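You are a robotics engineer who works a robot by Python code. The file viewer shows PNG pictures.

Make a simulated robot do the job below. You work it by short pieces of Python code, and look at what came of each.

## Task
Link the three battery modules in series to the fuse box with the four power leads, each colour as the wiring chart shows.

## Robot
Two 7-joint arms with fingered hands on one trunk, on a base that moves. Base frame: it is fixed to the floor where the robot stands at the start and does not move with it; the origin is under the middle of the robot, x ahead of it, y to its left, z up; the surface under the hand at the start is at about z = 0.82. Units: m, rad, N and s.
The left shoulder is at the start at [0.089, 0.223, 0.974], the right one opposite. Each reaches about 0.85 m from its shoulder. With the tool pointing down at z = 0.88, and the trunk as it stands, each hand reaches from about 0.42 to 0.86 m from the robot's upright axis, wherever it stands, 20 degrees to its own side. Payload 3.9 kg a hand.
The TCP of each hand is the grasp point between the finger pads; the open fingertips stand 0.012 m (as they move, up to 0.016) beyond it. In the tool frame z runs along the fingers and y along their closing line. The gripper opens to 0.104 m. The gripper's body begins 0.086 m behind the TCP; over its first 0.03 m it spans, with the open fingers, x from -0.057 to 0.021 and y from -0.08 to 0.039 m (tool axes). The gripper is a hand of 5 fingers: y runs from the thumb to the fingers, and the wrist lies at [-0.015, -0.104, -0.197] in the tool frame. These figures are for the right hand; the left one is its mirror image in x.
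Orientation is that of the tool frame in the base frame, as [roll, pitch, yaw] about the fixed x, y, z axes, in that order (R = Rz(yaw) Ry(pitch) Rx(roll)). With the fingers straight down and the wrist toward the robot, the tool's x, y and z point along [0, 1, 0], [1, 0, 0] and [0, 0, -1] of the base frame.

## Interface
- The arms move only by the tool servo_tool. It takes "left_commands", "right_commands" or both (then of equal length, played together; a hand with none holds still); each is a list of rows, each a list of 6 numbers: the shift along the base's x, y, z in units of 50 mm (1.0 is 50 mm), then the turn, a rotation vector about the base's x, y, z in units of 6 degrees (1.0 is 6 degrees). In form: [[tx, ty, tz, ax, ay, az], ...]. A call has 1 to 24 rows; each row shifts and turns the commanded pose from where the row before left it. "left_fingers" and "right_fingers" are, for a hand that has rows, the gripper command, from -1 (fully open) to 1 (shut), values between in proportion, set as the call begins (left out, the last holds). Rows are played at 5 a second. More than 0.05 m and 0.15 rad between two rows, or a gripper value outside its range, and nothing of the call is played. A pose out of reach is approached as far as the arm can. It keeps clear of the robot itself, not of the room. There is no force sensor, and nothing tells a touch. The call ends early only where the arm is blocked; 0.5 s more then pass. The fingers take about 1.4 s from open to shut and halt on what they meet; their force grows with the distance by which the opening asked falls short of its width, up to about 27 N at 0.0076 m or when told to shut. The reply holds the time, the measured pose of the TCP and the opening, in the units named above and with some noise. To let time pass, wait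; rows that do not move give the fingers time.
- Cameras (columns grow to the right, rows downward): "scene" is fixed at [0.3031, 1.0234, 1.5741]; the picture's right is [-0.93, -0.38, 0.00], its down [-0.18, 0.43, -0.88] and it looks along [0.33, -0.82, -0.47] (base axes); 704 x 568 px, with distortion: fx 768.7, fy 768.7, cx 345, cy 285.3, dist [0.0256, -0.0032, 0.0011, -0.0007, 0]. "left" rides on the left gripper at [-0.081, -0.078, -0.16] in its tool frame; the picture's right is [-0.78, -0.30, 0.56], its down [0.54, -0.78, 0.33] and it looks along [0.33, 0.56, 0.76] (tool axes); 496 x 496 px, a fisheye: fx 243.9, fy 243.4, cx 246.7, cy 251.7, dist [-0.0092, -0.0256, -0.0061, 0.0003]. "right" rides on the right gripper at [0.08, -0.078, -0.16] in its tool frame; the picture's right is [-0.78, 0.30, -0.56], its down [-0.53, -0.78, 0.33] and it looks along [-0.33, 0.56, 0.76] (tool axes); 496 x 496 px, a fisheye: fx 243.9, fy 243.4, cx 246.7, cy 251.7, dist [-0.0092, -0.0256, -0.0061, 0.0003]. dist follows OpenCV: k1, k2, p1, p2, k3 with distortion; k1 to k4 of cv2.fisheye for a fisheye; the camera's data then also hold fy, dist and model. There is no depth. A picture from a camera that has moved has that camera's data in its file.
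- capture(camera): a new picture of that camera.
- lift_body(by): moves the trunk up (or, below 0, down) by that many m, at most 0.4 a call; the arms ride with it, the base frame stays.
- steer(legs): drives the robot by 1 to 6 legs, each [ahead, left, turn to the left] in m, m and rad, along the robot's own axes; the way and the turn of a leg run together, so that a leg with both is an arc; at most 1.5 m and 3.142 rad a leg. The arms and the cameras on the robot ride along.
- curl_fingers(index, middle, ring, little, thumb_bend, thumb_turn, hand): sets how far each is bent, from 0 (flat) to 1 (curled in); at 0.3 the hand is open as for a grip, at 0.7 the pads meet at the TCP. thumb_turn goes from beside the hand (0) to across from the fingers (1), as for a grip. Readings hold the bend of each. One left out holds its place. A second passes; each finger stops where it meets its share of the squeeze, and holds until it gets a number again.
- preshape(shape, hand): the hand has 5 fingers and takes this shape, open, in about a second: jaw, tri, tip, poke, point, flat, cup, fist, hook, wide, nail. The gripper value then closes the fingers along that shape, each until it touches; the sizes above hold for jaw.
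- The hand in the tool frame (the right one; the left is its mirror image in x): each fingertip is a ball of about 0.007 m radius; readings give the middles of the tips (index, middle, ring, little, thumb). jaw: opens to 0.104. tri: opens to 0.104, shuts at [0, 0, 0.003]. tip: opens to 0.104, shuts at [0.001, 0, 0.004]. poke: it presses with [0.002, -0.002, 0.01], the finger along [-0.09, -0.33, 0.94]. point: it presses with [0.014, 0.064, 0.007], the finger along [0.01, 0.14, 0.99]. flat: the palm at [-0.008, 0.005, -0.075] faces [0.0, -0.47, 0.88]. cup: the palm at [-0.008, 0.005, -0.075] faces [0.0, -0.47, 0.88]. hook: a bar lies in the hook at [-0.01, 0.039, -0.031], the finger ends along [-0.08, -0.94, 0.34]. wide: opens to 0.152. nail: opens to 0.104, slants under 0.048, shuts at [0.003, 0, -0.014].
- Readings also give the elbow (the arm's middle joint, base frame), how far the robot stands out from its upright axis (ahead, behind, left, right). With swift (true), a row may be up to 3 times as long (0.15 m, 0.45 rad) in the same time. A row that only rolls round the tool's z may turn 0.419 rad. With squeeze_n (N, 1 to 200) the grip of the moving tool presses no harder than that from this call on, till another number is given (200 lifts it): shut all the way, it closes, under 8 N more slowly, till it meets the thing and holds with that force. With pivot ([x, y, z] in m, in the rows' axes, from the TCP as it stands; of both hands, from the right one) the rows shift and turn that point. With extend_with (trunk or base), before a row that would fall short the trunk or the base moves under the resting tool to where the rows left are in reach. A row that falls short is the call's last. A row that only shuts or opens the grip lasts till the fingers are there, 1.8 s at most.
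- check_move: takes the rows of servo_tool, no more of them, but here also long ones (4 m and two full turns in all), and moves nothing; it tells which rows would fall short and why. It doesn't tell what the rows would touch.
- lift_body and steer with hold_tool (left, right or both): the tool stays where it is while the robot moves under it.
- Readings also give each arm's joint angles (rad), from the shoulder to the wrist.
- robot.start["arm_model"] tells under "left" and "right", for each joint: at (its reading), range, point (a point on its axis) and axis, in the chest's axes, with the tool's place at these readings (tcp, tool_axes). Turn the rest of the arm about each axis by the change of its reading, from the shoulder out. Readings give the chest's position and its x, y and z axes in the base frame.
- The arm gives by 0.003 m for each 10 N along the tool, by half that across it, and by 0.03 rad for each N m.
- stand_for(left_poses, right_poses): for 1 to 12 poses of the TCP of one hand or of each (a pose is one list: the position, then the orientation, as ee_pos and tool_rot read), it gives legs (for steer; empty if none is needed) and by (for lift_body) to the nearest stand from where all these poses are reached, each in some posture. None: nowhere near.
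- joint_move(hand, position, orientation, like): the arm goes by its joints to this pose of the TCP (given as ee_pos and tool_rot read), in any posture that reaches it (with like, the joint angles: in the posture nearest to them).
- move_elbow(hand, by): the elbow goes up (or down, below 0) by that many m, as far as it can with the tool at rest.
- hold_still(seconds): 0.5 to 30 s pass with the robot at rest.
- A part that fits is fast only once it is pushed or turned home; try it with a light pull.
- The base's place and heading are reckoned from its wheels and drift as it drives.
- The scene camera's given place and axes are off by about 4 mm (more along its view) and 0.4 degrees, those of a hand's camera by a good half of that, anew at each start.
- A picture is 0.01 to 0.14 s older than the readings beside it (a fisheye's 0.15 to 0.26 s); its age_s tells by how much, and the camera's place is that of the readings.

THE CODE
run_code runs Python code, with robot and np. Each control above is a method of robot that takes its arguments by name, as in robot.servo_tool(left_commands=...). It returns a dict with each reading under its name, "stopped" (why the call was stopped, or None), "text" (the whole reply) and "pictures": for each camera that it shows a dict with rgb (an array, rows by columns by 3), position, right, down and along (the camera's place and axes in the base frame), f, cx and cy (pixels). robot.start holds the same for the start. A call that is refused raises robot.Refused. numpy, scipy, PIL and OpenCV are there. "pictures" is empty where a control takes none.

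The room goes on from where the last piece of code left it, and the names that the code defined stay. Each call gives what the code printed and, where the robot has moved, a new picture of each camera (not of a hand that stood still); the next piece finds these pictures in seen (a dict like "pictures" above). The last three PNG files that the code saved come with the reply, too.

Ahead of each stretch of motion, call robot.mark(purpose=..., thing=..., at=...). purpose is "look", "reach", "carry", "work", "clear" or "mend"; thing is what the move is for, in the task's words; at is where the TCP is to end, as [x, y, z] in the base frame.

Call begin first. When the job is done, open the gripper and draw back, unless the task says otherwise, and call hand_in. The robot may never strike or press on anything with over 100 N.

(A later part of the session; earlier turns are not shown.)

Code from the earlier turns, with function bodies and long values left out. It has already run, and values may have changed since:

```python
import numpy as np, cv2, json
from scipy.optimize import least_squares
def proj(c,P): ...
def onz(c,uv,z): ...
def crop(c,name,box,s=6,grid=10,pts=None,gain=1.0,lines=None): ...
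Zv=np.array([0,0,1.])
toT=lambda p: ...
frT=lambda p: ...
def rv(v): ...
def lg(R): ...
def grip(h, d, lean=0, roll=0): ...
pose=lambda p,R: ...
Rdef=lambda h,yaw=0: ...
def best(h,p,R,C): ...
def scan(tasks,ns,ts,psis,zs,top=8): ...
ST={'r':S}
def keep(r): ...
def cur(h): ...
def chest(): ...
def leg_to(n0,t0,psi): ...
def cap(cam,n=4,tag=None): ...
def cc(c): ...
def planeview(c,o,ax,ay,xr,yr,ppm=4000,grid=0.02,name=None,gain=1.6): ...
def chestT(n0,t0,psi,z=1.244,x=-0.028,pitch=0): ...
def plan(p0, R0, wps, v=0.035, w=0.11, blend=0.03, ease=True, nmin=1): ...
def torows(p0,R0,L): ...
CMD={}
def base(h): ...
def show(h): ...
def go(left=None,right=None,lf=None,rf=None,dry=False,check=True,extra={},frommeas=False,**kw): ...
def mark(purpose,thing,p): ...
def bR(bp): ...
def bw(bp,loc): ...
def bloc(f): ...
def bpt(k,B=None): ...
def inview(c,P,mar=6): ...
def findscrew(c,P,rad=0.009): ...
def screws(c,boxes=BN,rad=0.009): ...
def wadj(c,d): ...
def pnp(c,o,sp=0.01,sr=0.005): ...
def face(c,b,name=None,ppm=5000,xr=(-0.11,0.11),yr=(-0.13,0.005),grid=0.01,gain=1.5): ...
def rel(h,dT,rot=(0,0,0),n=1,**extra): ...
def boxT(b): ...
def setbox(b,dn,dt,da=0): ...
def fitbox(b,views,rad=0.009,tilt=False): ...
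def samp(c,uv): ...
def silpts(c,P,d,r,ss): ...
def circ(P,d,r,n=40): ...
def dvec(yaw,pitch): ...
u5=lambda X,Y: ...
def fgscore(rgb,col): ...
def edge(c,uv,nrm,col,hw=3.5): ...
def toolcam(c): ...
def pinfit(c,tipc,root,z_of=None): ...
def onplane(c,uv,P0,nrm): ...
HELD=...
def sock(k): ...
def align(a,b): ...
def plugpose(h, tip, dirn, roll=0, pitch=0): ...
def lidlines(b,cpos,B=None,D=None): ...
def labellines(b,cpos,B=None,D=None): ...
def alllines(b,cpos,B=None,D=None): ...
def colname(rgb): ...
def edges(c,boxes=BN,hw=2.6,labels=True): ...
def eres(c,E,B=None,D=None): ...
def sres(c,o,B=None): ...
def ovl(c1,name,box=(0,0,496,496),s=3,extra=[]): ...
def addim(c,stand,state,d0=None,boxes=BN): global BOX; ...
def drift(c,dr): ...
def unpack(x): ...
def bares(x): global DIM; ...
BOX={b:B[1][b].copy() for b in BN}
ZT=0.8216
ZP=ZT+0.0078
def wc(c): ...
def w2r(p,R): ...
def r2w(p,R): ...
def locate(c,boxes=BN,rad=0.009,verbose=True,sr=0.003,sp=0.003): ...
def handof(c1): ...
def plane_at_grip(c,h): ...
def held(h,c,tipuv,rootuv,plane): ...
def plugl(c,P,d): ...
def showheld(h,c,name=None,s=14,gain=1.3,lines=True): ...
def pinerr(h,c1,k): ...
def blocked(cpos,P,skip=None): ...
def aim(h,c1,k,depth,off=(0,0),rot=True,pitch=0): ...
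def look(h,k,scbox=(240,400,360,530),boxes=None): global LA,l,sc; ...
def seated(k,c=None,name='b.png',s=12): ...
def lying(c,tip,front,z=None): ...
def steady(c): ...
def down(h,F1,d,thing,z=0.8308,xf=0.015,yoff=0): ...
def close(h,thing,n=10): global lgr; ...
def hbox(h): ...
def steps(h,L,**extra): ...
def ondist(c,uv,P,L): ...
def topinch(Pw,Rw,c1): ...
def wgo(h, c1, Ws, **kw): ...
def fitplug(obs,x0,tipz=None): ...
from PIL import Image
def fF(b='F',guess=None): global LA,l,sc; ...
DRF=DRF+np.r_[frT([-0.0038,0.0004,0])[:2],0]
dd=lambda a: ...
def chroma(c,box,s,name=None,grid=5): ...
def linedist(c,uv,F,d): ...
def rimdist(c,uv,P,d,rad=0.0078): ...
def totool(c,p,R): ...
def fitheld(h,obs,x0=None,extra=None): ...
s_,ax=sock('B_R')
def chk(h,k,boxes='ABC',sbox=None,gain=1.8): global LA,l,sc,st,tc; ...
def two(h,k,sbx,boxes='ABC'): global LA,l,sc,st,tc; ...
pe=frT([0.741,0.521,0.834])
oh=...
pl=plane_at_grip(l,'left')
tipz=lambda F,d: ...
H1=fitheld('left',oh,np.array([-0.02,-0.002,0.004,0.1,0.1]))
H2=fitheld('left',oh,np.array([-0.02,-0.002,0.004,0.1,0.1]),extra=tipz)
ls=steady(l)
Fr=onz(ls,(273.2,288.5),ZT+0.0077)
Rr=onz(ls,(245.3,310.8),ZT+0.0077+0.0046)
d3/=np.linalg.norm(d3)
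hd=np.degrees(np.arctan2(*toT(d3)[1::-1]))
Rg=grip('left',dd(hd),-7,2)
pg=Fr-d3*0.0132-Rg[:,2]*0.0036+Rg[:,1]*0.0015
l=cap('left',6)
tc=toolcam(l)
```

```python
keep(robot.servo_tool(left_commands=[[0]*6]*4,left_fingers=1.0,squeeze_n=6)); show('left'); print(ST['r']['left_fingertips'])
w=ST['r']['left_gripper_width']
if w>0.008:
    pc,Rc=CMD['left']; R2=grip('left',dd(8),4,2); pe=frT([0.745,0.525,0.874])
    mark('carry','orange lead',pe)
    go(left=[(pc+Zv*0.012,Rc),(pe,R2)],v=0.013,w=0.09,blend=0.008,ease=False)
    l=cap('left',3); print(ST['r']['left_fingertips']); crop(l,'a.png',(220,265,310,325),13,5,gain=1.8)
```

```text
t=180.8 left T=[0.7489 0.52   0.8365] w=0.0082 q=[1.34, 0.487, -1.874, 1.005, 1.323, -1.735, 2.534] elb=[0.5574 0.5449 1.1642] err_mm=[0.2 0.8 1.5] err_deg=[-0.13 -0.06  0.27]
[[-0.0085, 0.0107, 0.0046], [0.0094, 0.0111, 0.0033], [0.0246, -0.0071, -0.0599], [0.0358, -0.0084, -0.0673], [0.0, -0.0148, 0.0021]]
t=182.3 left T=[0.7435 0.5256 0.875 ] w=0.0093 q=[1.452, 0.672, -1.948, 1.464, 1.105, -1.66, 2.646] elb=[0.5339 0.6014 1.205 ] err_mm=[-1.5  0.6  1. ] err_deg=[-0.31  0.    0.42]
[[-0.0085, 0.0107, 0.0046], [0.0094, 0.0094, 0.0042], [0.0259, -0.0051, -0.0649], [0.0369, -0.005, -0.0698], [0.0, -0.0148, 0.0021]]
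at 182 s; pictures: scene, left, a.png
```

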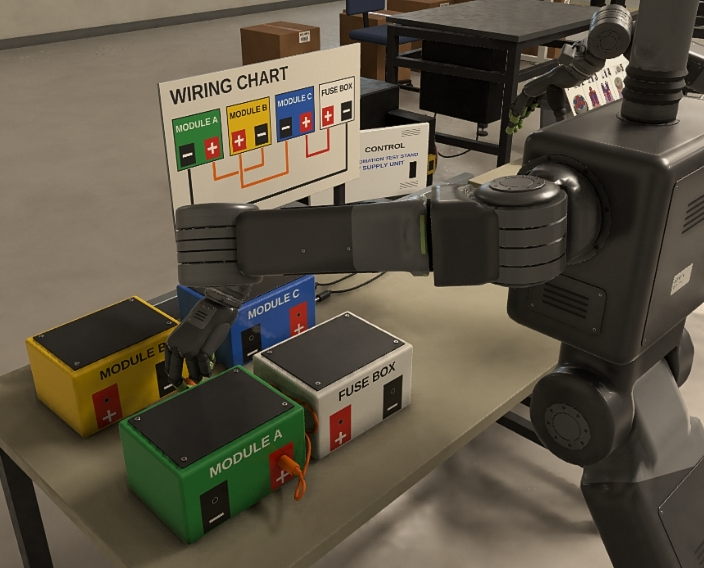

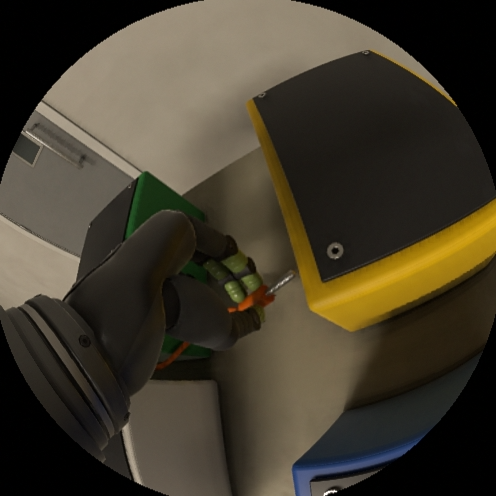

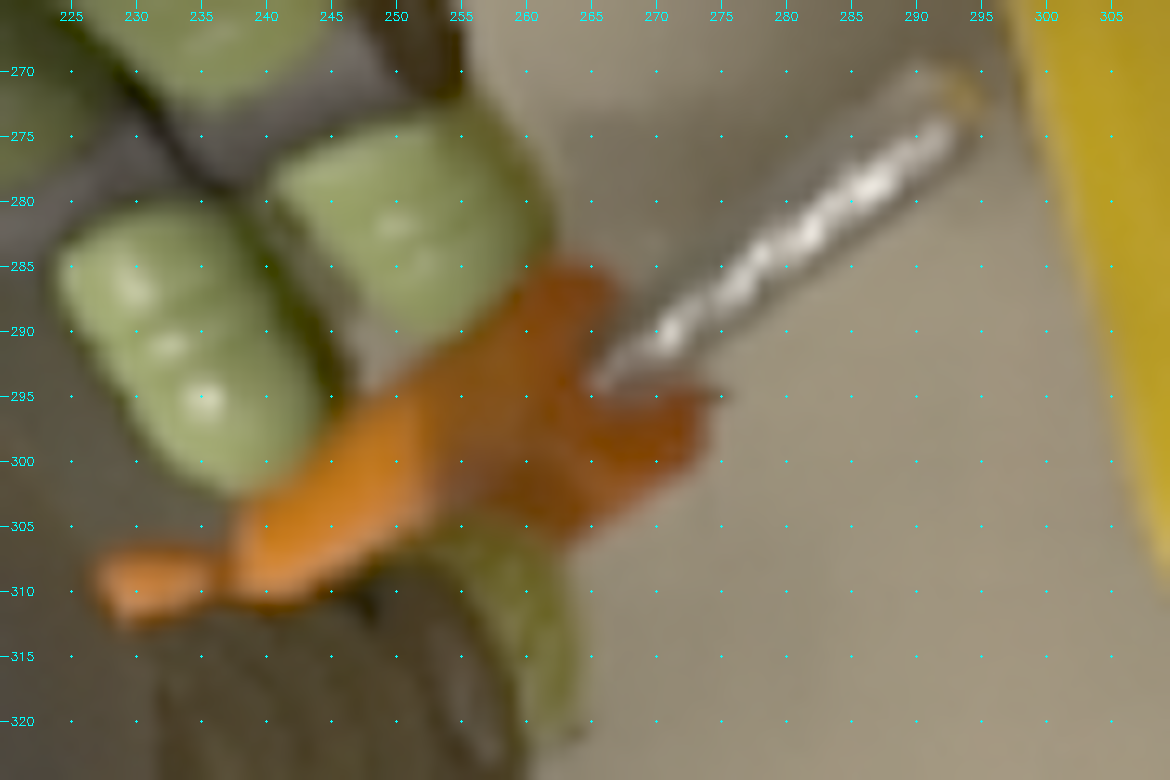

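```python
l0=l; l=cap('left',3); sc=cap('scene',4); LA=locate(l,'ABC',sp=0.003,sr=0.004); p,R=handof(LA); print(toT(p)); tc=toolcam(l); st=totool(cc(sc),p,R)
oh=[(tc,'tip',(294.3,271),0.8),(tc,'root',(267.3,292.3),0.8),(tc,'body',(248,294.5),0.4),(tc,'body',(261,285),0.4),(tc,'body',(263.5,306.6),0.4),(tc,'body',(271,301),0.4),(tc,'frim',(266.3,286.3),0.5),(tc,'frim',(273.7,297.5),0.5),(tc,'rrim',(237.3,306.5),0.6),(tc,'pin',(280,288),0.5),(tc,'pin',(292,278.3),0.5)]
ft=np.array(ST['r']['left_fingertips'])[[0,1,4]]
def contact(F,d):
    o=[]
    for tp in ft: v=tp-F; o.append(np.linalg.norm(v-d*(v@d)))
    o=np.array(o); return [(o[0]-o[1])/0.001,((o[0]+o[1])/2-o[2])/0.0015]
H1=fitheld('left',oh,np.array([-0.015,-0.002,0.004,0,-0.2])); H2=fitheld('left',oh,np.array([-0.015,-0.002,0.004,0,-0.2]),extra=contact)
for H in (H1,H2):
    for tp in ft:
        v=tp-H['F']; print((v@H['d']*1000).round(1),((v-H['d']*(v@H['d']))*1000).round(1),end=' | ')
    print(); HELD['left']=H; pinerr('left',LA,'B_R')
bx=(220,262,310,320)
Image.fromarray(np.vstack([crop(l,None,bx,12,5,gain=1.8),crop(l,None,bx,12,5,gain=1.8,lines=plugl(tc,H['F'],H['d']))])).save('a.png')
sbx=(160,358,215,394)
Image.fromarray(np.vstack([crop(sc,None,sbx,20,5,gain=1.8),crop(sc,None,sbx,20,5,gain=1.8,lines=plugl(st,H['F'],H['d']),pts=[proj(cc(sc),s_)])])).save('b.png')
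```

```text
left 1 screws 9 edge pts; shift [ 5.5 -0.4  0.8] turn [0.1  0.04 0.22] res 0.14 0.19
[0.7548 0.5245 0.8764]
F [-12.5822   0.7992  10.4193] d [-0.993   0.0639 -0.099 ] pitch -5.7 tip [-41.3802   2.6511   7.5476] sd [0.9628 1.8958 4.0777] res [ 0.4  0.7 -0.1 -0.1  0.8  0.   0.3 -0.3  0.6  0.2  0.6  1.1 -0.1]
F [-14.3552  -1.5269   5.3982] d [-0.9866  0.0389 -0.1586] pitch -9.1 tip [-42.966   -0.3975   0.7996] sd [0.5575 1.1441 2.3619] res [ 0.2  0.6 -0.4  0.1  0.5 -0.7 -0.5 -1.   1.1  0.2  1.2  1.  -0.  -0.3 -0.8]
-2.8 [ 1.3 10.1 -6.1] | -20.7 [ 1.5  9.9 -8.3] | -12.7 [  0.  -14.8  -9.6] | 
pin end vs socket (in, left, up) mm [-17.7   6.6   0.1] yaw 11.4 pitch up 9.8
-5.2 [ 0.8 12.4 -1.6] | -22.8 [ 1.2 11.8 -4.8] | -14.2 [  0.4 -12.7  -5.5] | 
pin end vs socket (in, left, up) mm [-16.1   3.5   6.9] yaw 9.8 pitch up 13.2
at 182 s; pictures: a.png, b.png
```

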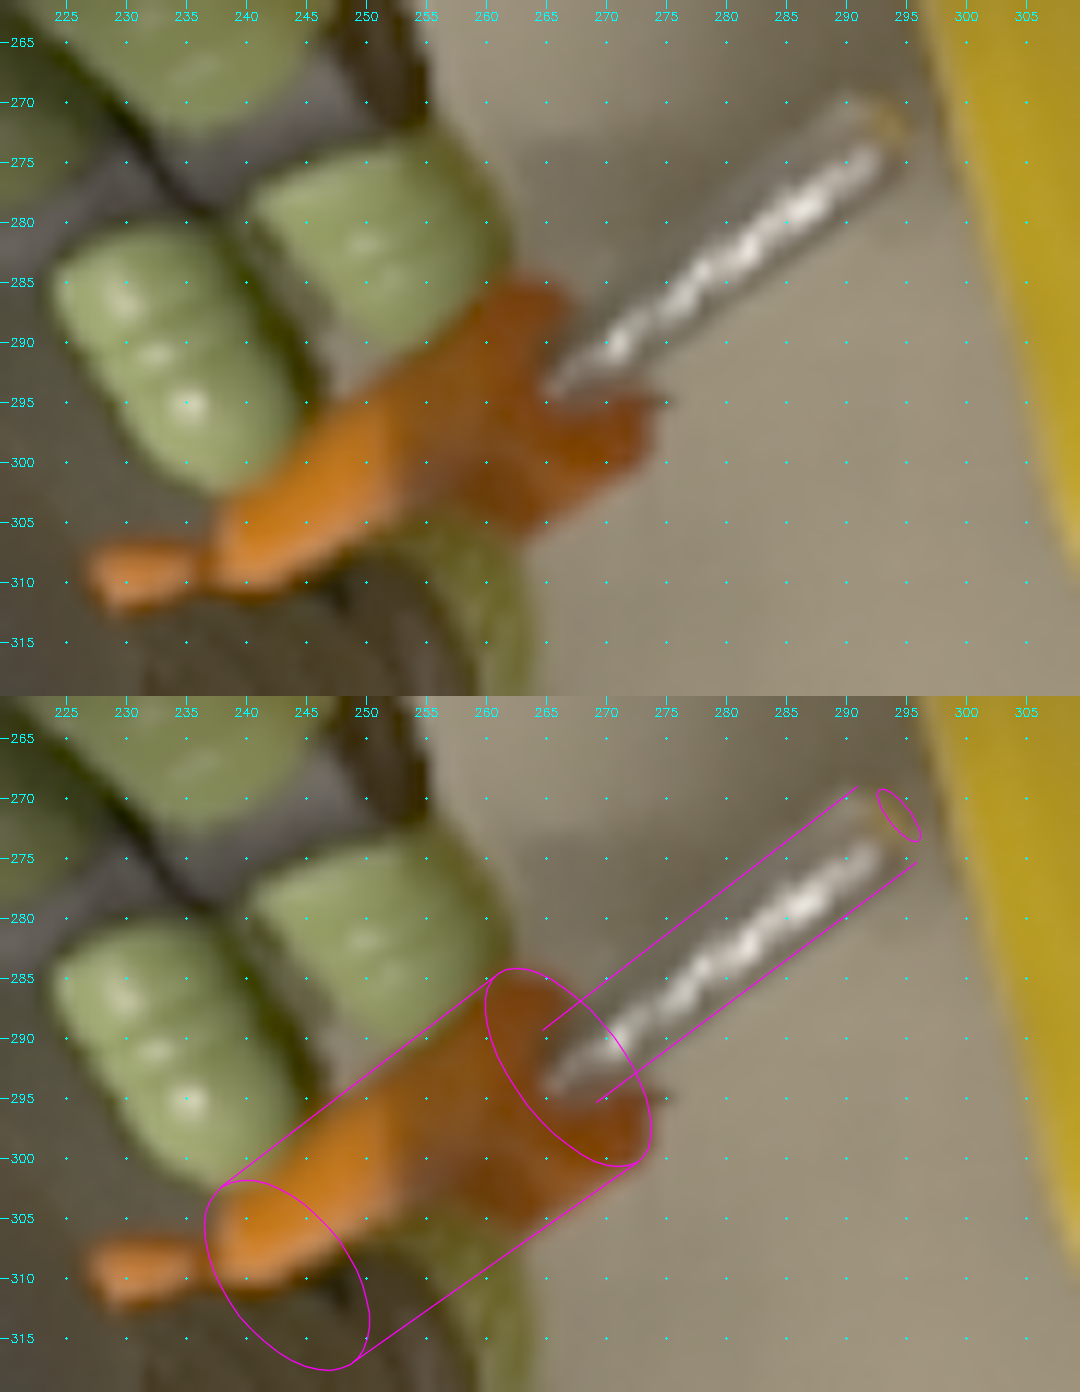

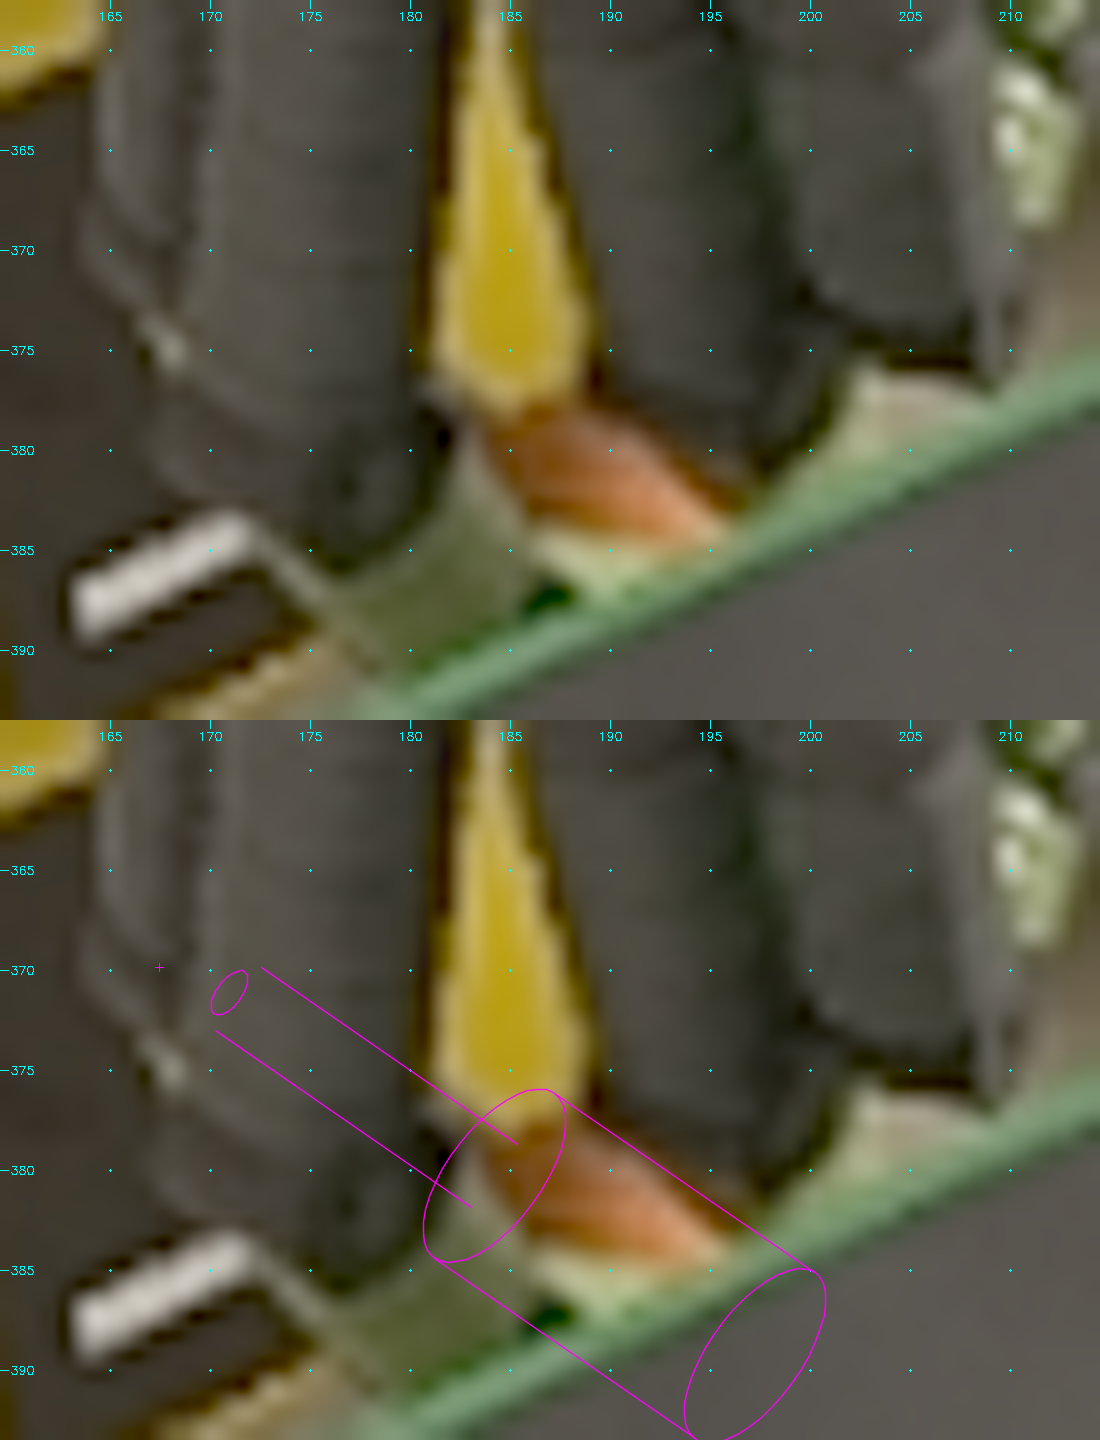

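```python
DRF=DRF+np.r_[frT([0.002,0.0012,0])[:2],0]
c0=wc(l)
pts=[proj(c0,bpt(b+'_'+f)) for b in 'ABC' for f in ('BL','BR','FL','FR')]
crop(l,'a.png',(100,20,496,496),3,0,pts=pts,gain=1.4)
```

```text
at 182 s; pictures: a.png
```

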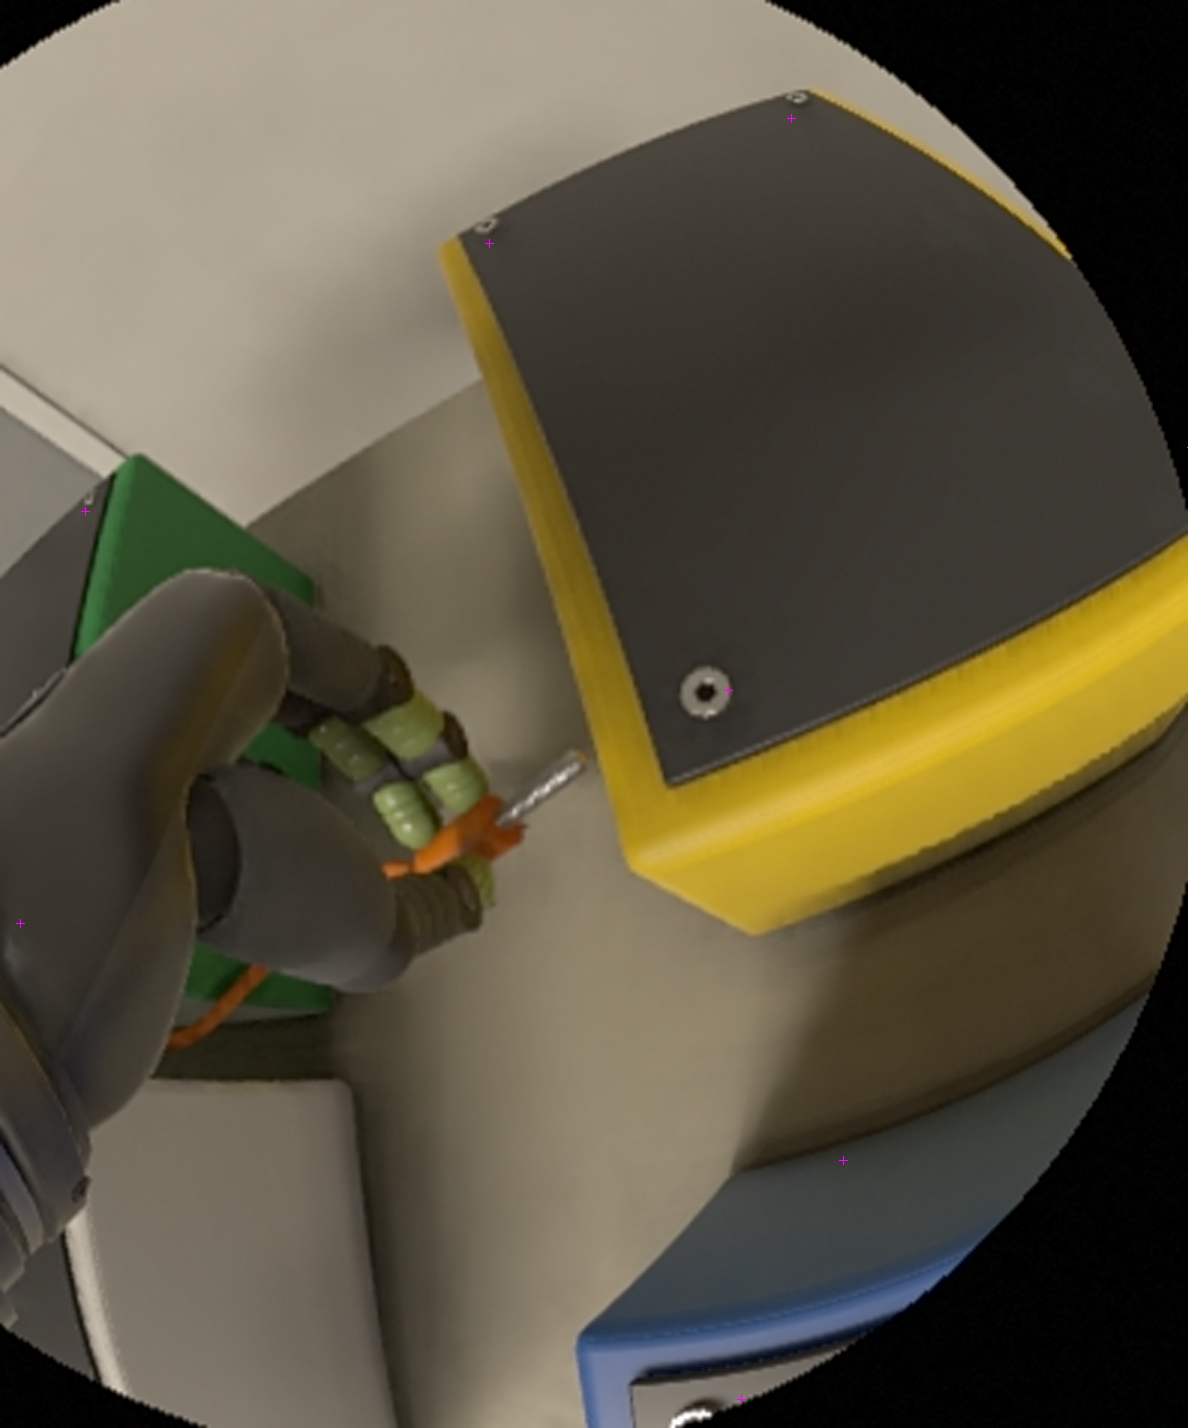

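```python
def locate2(c,man,boxes='ABC',sp=0.004,sr=0.02):
    c0=wc(c); o={k:np.array(v,float) for k,v in man.items()}
    s=least_squares(lambda d:np.r_[sres(wadj(c0,d),o)/0.6,d[:3]/sp,d[3:]/sr],np.zeros(6),x_scale=1e-3); x=s.x
    for it in range(2):
        E=edges(wadj(c0,x),boxes); o2=screws(wadj(c0,x),boxes,0.004); o3={k:v for k,v in o.items() if k not in o2}
        f=lambda d:np.r_[sres(wadj(c0,d),o2)/0.25,sres(wadj(c0,d),o3)/0.7,eres(wadj(c0,d),E)/0.5,d[:3]/sp,d[3:]/sr]
        s=least_squares(f,x,loss='soft_l1',x_scale=1e-3); x=s.x
    c1=wadj(c0,x); c1['d']=x; c1['o']=o2; c1['E']=E
    print(len(o2),'screws',len(o3),'manual',len(E),'edges; shift',np.round(toT(x[:3])*1000,1),'turn',np.round(np.degrees(toT(x[3:])),2),'res',np.round(sres(c1,o),1),np.round(np.median(np.abs(eres(c1,E))),2)); return c1
LA=locate2(l,{'B_FR':(335,250.3),'B_FL':(261.7,94.7),'B_BL':(365.3,52)})
print(toT(handof(LA)[0]),toT(handof(cc(l))[0]),toT(cur('left')[0]), np.degrees(toT(lg(handof(cc(l))[1]@cur('left')[1].T))))
Bs=BOX['B'].copy(); fitbox('B',[cc(sc)]); BOX['B']=Bs
print(toT(np.array(ST['r']['chest position'])),ST['r']['robot x, y, heading'])
crop(l,'a.png',(100,20,496,496),3,0,pts=[proj(LA,bpt(b+'_'+f)) for b in 'ABC' for f in ('BL','BR','FL','FR')],gain=1.4)
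```

```text
1 screws 2 manual 28 edges; shift [ 7.3  2.4 -4.7] turn [-0.52  1.69  1.97] res [-0.2  0.2  0.3 -0.2 -0.1 -0.2] 0.05
[0.7518 0.5241 0.8726] [0.7438 0.5259 0.8754] [0.7435 0.5256 0.875 ] [-0.084  -0.0588 -0.0611]
B: centre [0.8876 0.5825] moved [-0.4  0.3] mm turned -0.08 tilt 0.0 [4] rms 0.1971984473774098
[0.2282 0.1852 1.244 ] [0.3057, 0.077, -0.4]
at 182 s; pictures: a.png
```

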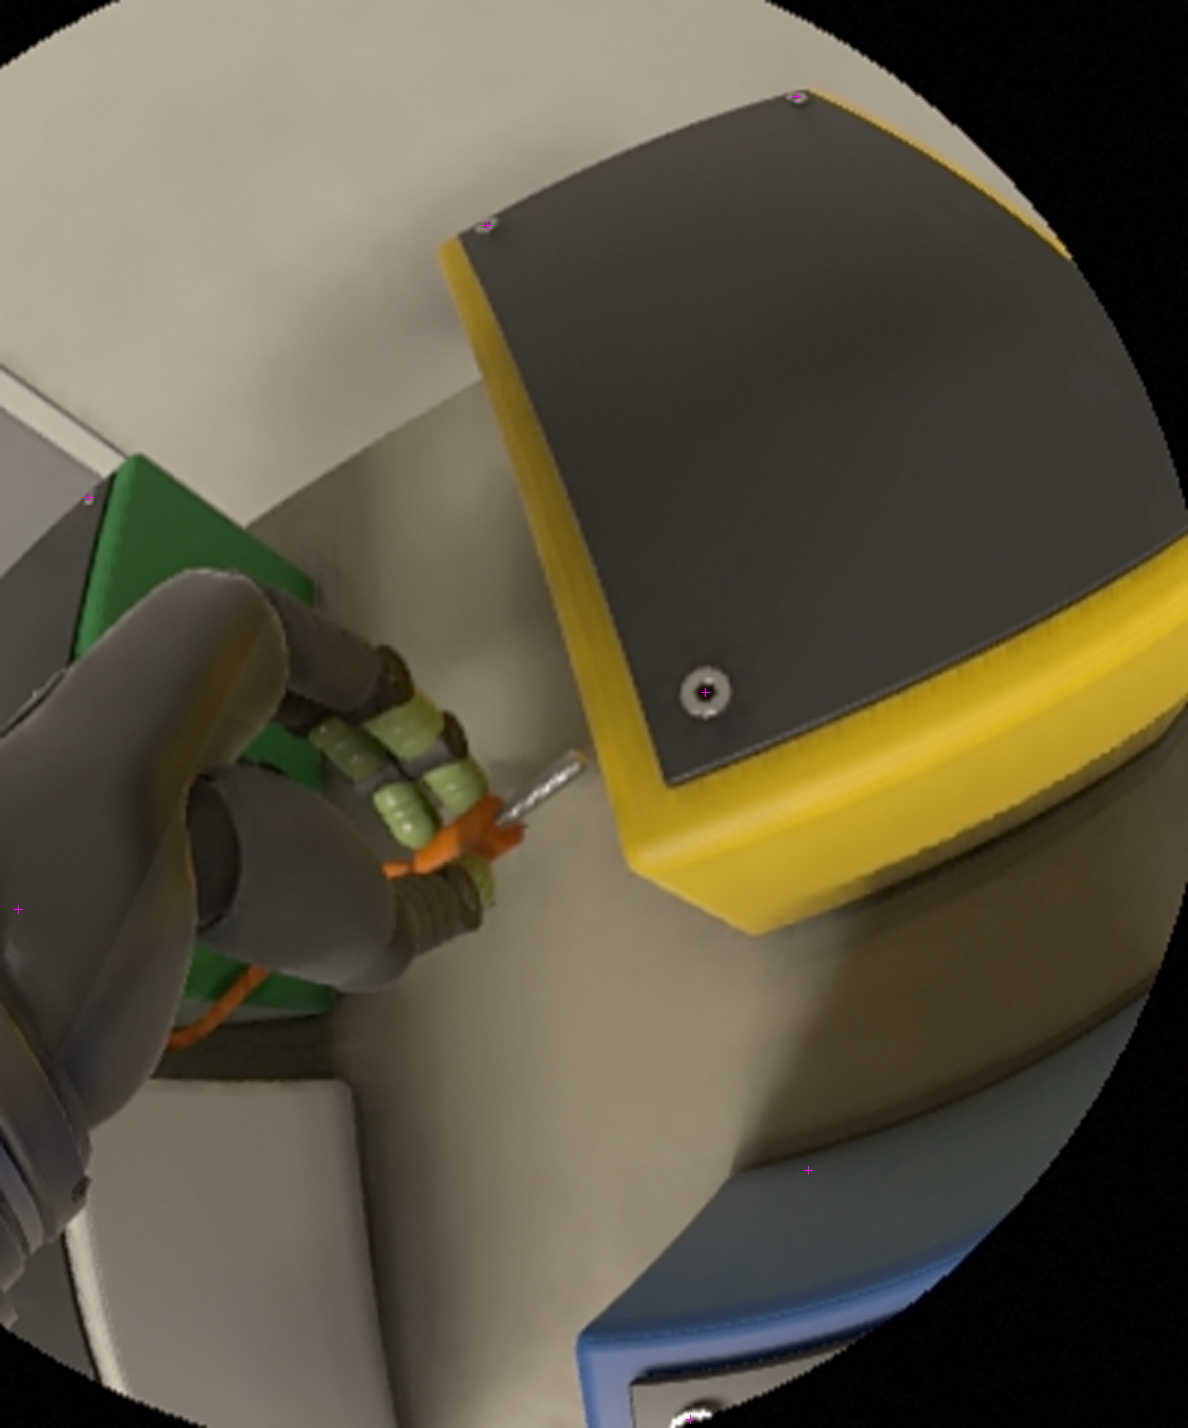

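```python
p,R=handof(drift(steady(l),DRF)); print(toT(p)); st=totool(cc(sc),p,R)
os_=[(st,'body',(189,377.5),0.4),(st,'body',(196,382.3),0.4),(st,'frim',(185.5,377.4),0.6)]
H=fitheld('left',oh+os_,np.array([-0.015,-0.002,0.004,0,-0.2]),extra=contact); HELD['left']=H
LAr=drift(steady(l),DRF); pinerr('left',LAr,'B_R')
P,Rw=plugpose('left',s_-ax*0.012,ax,roll=0,pitch=-3); print(toT(P),np.degrees(np.arcsin(toT(Rw[:,2])[0])))
def go2(h,wps,hold=1,**kw):
    # like go, in one call, with rest rows at the end so that pictures show the settled pose
    extra=kw.pop('extra',{}); f=kw.pop('f',None); p0,R0=CMD[h] if h in CMD else cur(h)
    rows=torows(p0,R0,plan(p0,R0,wps,**kw))+[[0.0]*6]*hold
    a={h+'_commands':rows}
    if f is not None: a[h+'_fingers']=float(f)
    r=keep(robot.servo_tool(**a,**extra)); CMD[h]=(np.array(wps[-1][0]),wps[-1][1]); show(h); return r
def tocmd(h,c1,P,Rw):
    p,R=handof(c1); pc,Rc=CMD[h]; return pc+rv(-Zv*DRF[2])@(P-p),Rw@R.T@Rc
go2('left',[tocmd('left',LAr,P,Rw)],v=0.005,w=0.06,ease=False)
def two(h,k,sbx,boxes='ABC',n=3):
    global l,sc,LA,tc,st
    print(ST['r'][h+'_fingertips'])
    l=cap(h,n); sc=cap('scene',n); LA=locate(l,boxes,sp=0.003,sr=0.004); pinerr(h,LA,k); p,R=handof(LA); H=HELD[h]; s_=sock(k)[0]
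    tc=toolcam(l); st=totool(cc(sc),p,R); bx=(220,262,310,320) if h=='left' else (183,262,273,320)
    Image.fromarray(np.vstack([crop(l,None,bx,12,5,gain=1.8),crop(l,None,bx,12,5,gain=1.8,lines=plugl(tc,H['F'],H['d']),pts=[proj(LA,s_)])])).save('a.png')
    if sbx: Image.fromarray(np.vstack([crop(sc,None,sbx,20,5,gain=1.8),crop(sc,None,sbx,20,5,gain=1.8,lines=plugl(st,H['F'],H['d']),pts=[proj(cc(sc),s_)])])).save('b.png')
two('left','B_R',(155,358,210,394))
```

```text
[0.7516 0.526  0.8752]
F [-14.9136  -2.2656   3.7888] d [-0.9844  0.0334 -0.1726] pitch -9.9 tip [-43.4617  -1.2964  -1.218 ] sd [0.2919 0.6863 1.3019] res [ 0.1  0.5 -0.5  0.2  0.3 -1.  -0.8 -1.3  1.1  0.2  1.5  0.9 -0.   0.3  0.7  0.4  0.2  0.2]
pin end vs socket (in, left, up) mm [-18.8   4.    7.8] yaw 9.3 pitch up 14.0
[0.7582 0.5292 0.8757] -6.942816422244745
t=183.9 left T=[0.7519 0.5289 0.8753] w=0.0 q=[1.459, 0.637, -1.944, 1.342, 1.166, -1.641, 2.309] elb=[0.5414 0.5879 1.2046] err_mm=[0.3 0.7 0.8] err_deg=[-0.23  0.13  0.22]
[[-0.0075, 0.0017, 0.0038], [0.009, 0.0059, 0.003], [0.0246, -0.007, -0.0562], [0.036, -0.0079, -0.062], [-0.0001, -0.0059, 0.0028]]
left 1 screws 30 edge pts; shift [-0.9 -0.2 -0.2] turn [-0.02  0.01  0.09] res 0.12 0.04
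pin end vs socket (in, left, up) mm [-11.9  -0.6  -0.3] yaw -0.2 pitch up 2.8
at 184 s; pictures: scene, left, a.png, b.png
```

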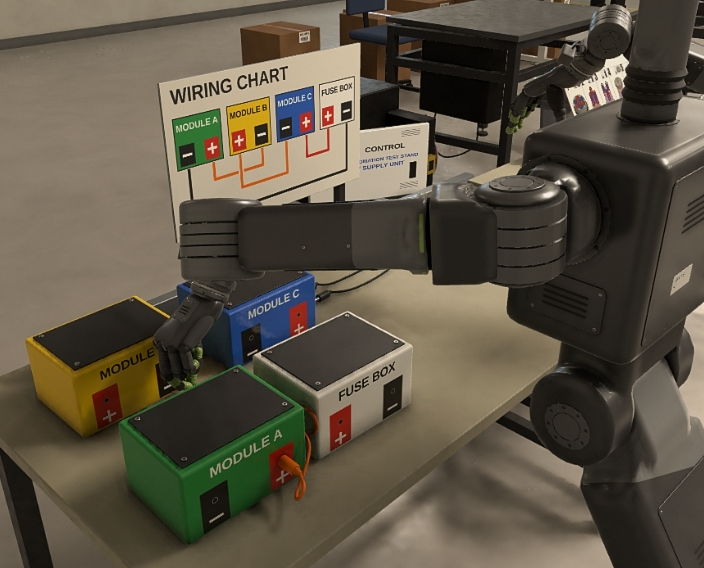

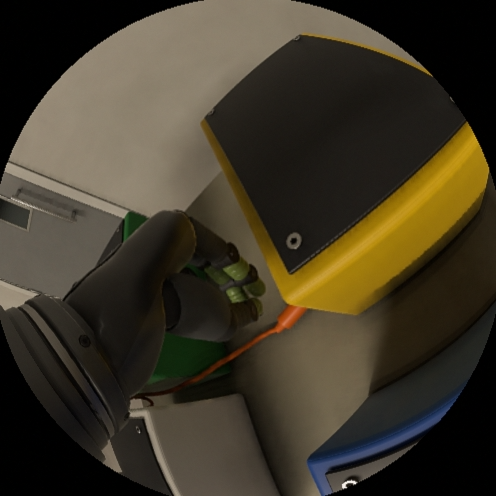

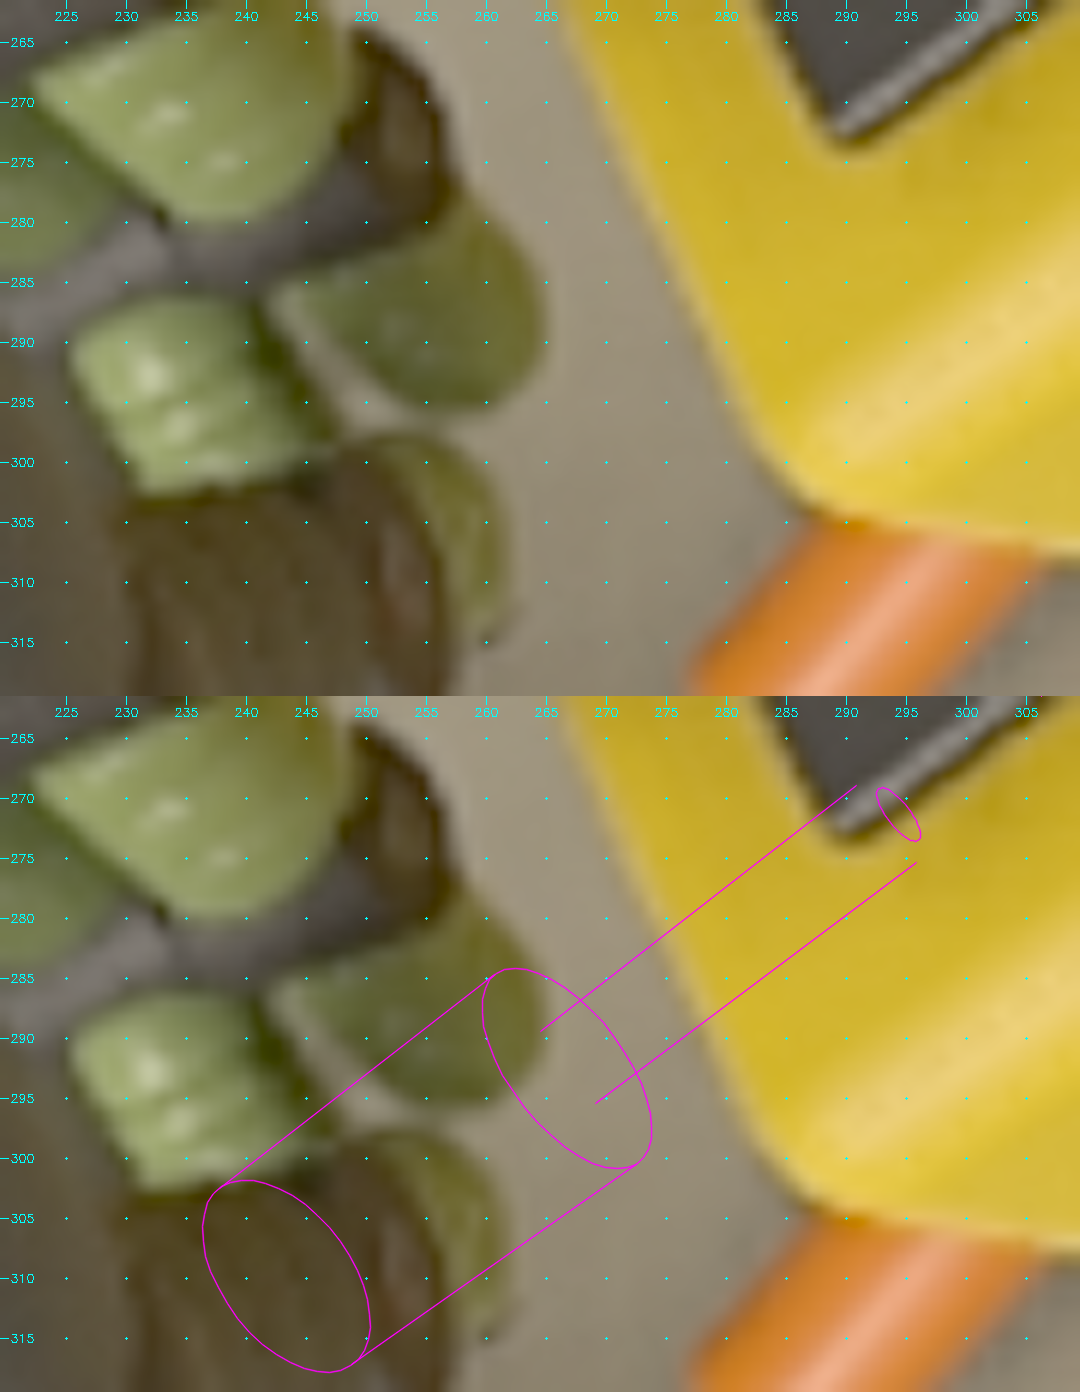

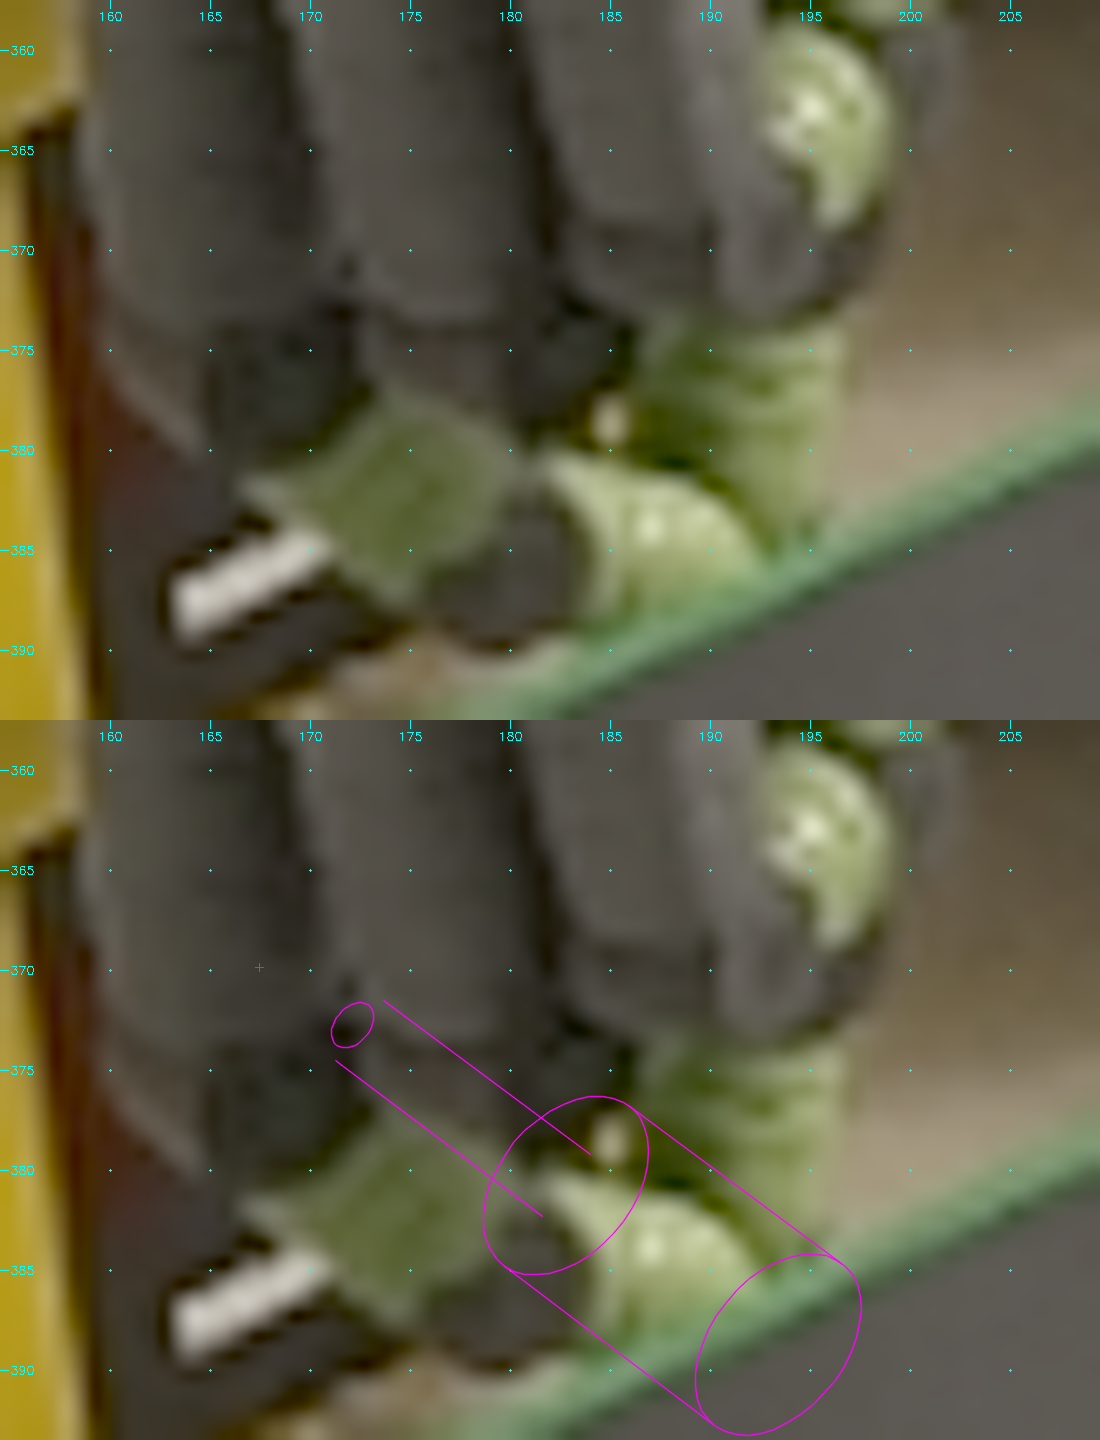

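```python
l=cap('left',8); LA=locate(l,'ABC',sp=0.003,sr=0.004)
crop(l,'a.png',(250,290,330,350),14,5,gain=1.6)
crop(l,'b.png',(120,260,340,440),5,10,gain=1.6)
for uv in [(282,323),(297,305),(270,333),(240,352),(210,370),(185,387)]:
    print(uv,[toT(onz(LA,uv,z)).round(4).tolist() for z in (ZP,0.85)])
```

```text
left 1 screws 30 edge pts; shift [-0.9 -0.2 -0.2] turn [-0.02  0.01  0.09] res 0.12 0.05
(282, 323) [[0.7525, 0.5109, 0.8294], [0.7636, 0.5043, 0.85]]
(297, 305) [[0.7739, 0.5181, 0.8294], [0.7827, 0.5106, 0.85]]
(270, 333) [[0.7363, 0.5085, 0.8294], [0.7491, 0.5021, 0.85]]
(240, 352) [[0.6932, 0.5063, 0.8294], [0.7106, 0.5001, 0.85]]
(210, 370) [[0.6401, 0.5031, 0.8294], [0.6631, 0.4973, 0.85]]
(185, 387) [[0.5811, 0.4956, 0.8294], [0.6103, 0.4906, 0.85]]
at 184 s; pictures: a.png, b.png
```

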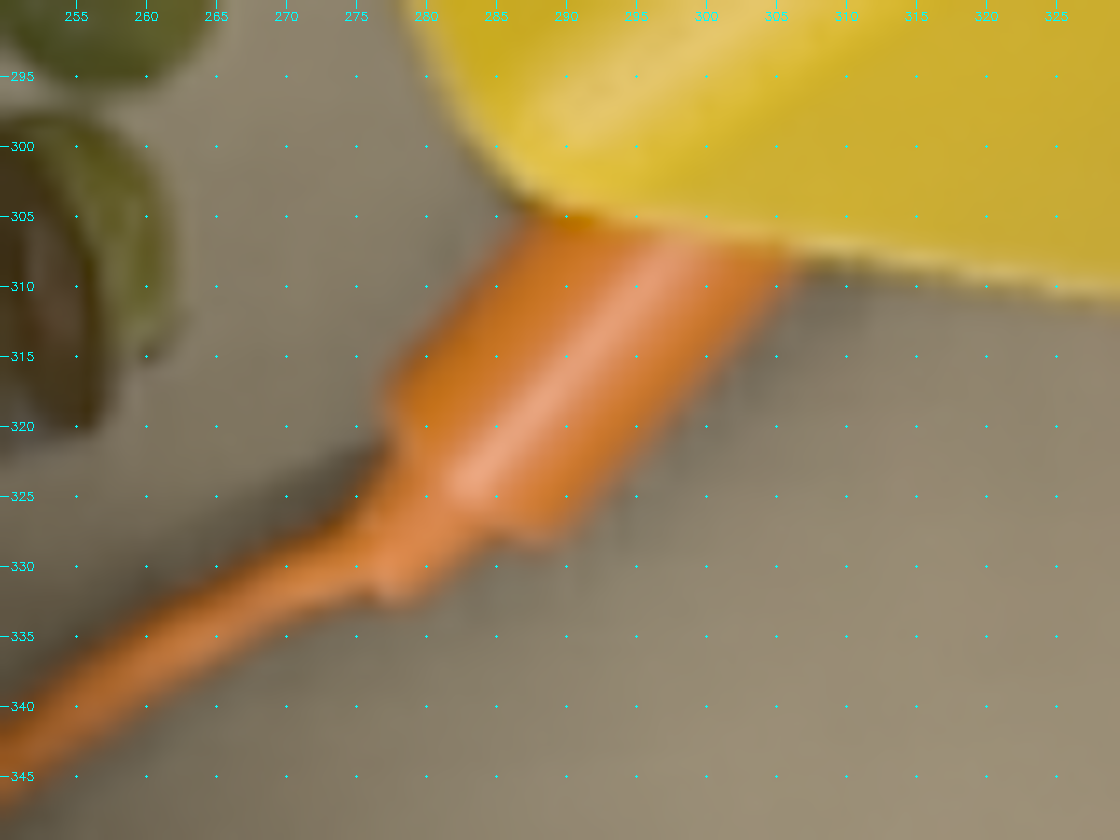

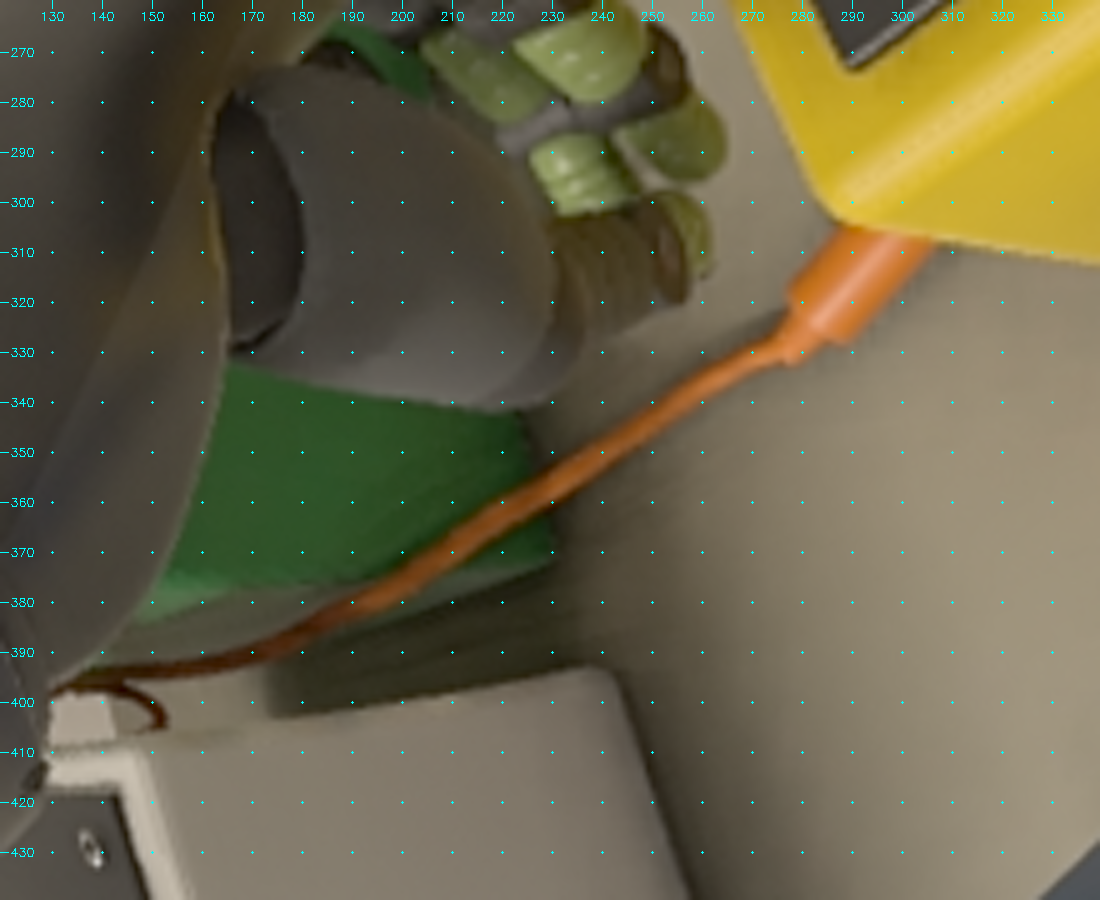

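```python
DRF=DRF+np.r_[frT([-0.0008,-0.0002,0])[:2],0]
LA1=LA; l1=l
Rw_=onz(LA,(283,323),ZP); A2=onz(LA,(297.5,305.5),ZP); d1=(A2-Rw_)/np.linalg.norm(A2-Rw_); F1=Rw_+d1*0.028; print(toT(F1),np.degrees(np.arctan2(*toT(d1)[1::-1])))
crop(l,'b.png',(260,285,330,345),12,5,gain=1.6,lines=plugl(LA,F1,d1))
P=F1-d1*0.022; P[2]=0.853
ph,Rh=w2r(P,grip('left',dd(14),5,2))
mark('mend','orange lead',w2r(F1-d1*0.0135,Rh)[0])
go2('left',[(ph,Rh)],v=0.008,w=0.08,f=0.42)
l=cap('left',6); LA=locate(l,'ABC',sp=0.003,sr=0.004); print(toT(handof(LA)[0]))
crop(l,'a.png',(225,265,315,335),12,5,gain=1.7,lines=plugl(LA,F1,d1))
```

```text
[0.78   0.5194 0.8294] 18.587464101906967
t=185.7 left T=[0.7523 0.5119 0.8525] w=0.0304 q=[1.393, 0.583, -1.93, 1.335, 1.134, -1.663, 2.726] elb=[0.5458 0.5763 1.1868] err_mm=[ 0.3 -0.3 -0.5] err_deg=[-0.11 -0.13  0.27]
left 1 screws 28 edge pts; shift [ 1.1 -0.1  1.7] turn [-0.1   0.25 -1.11] res 0.31 0.1
[0.7598 0.5124 0.8553]
at 186 s; pictures: scene, left, b.png, a.png
```

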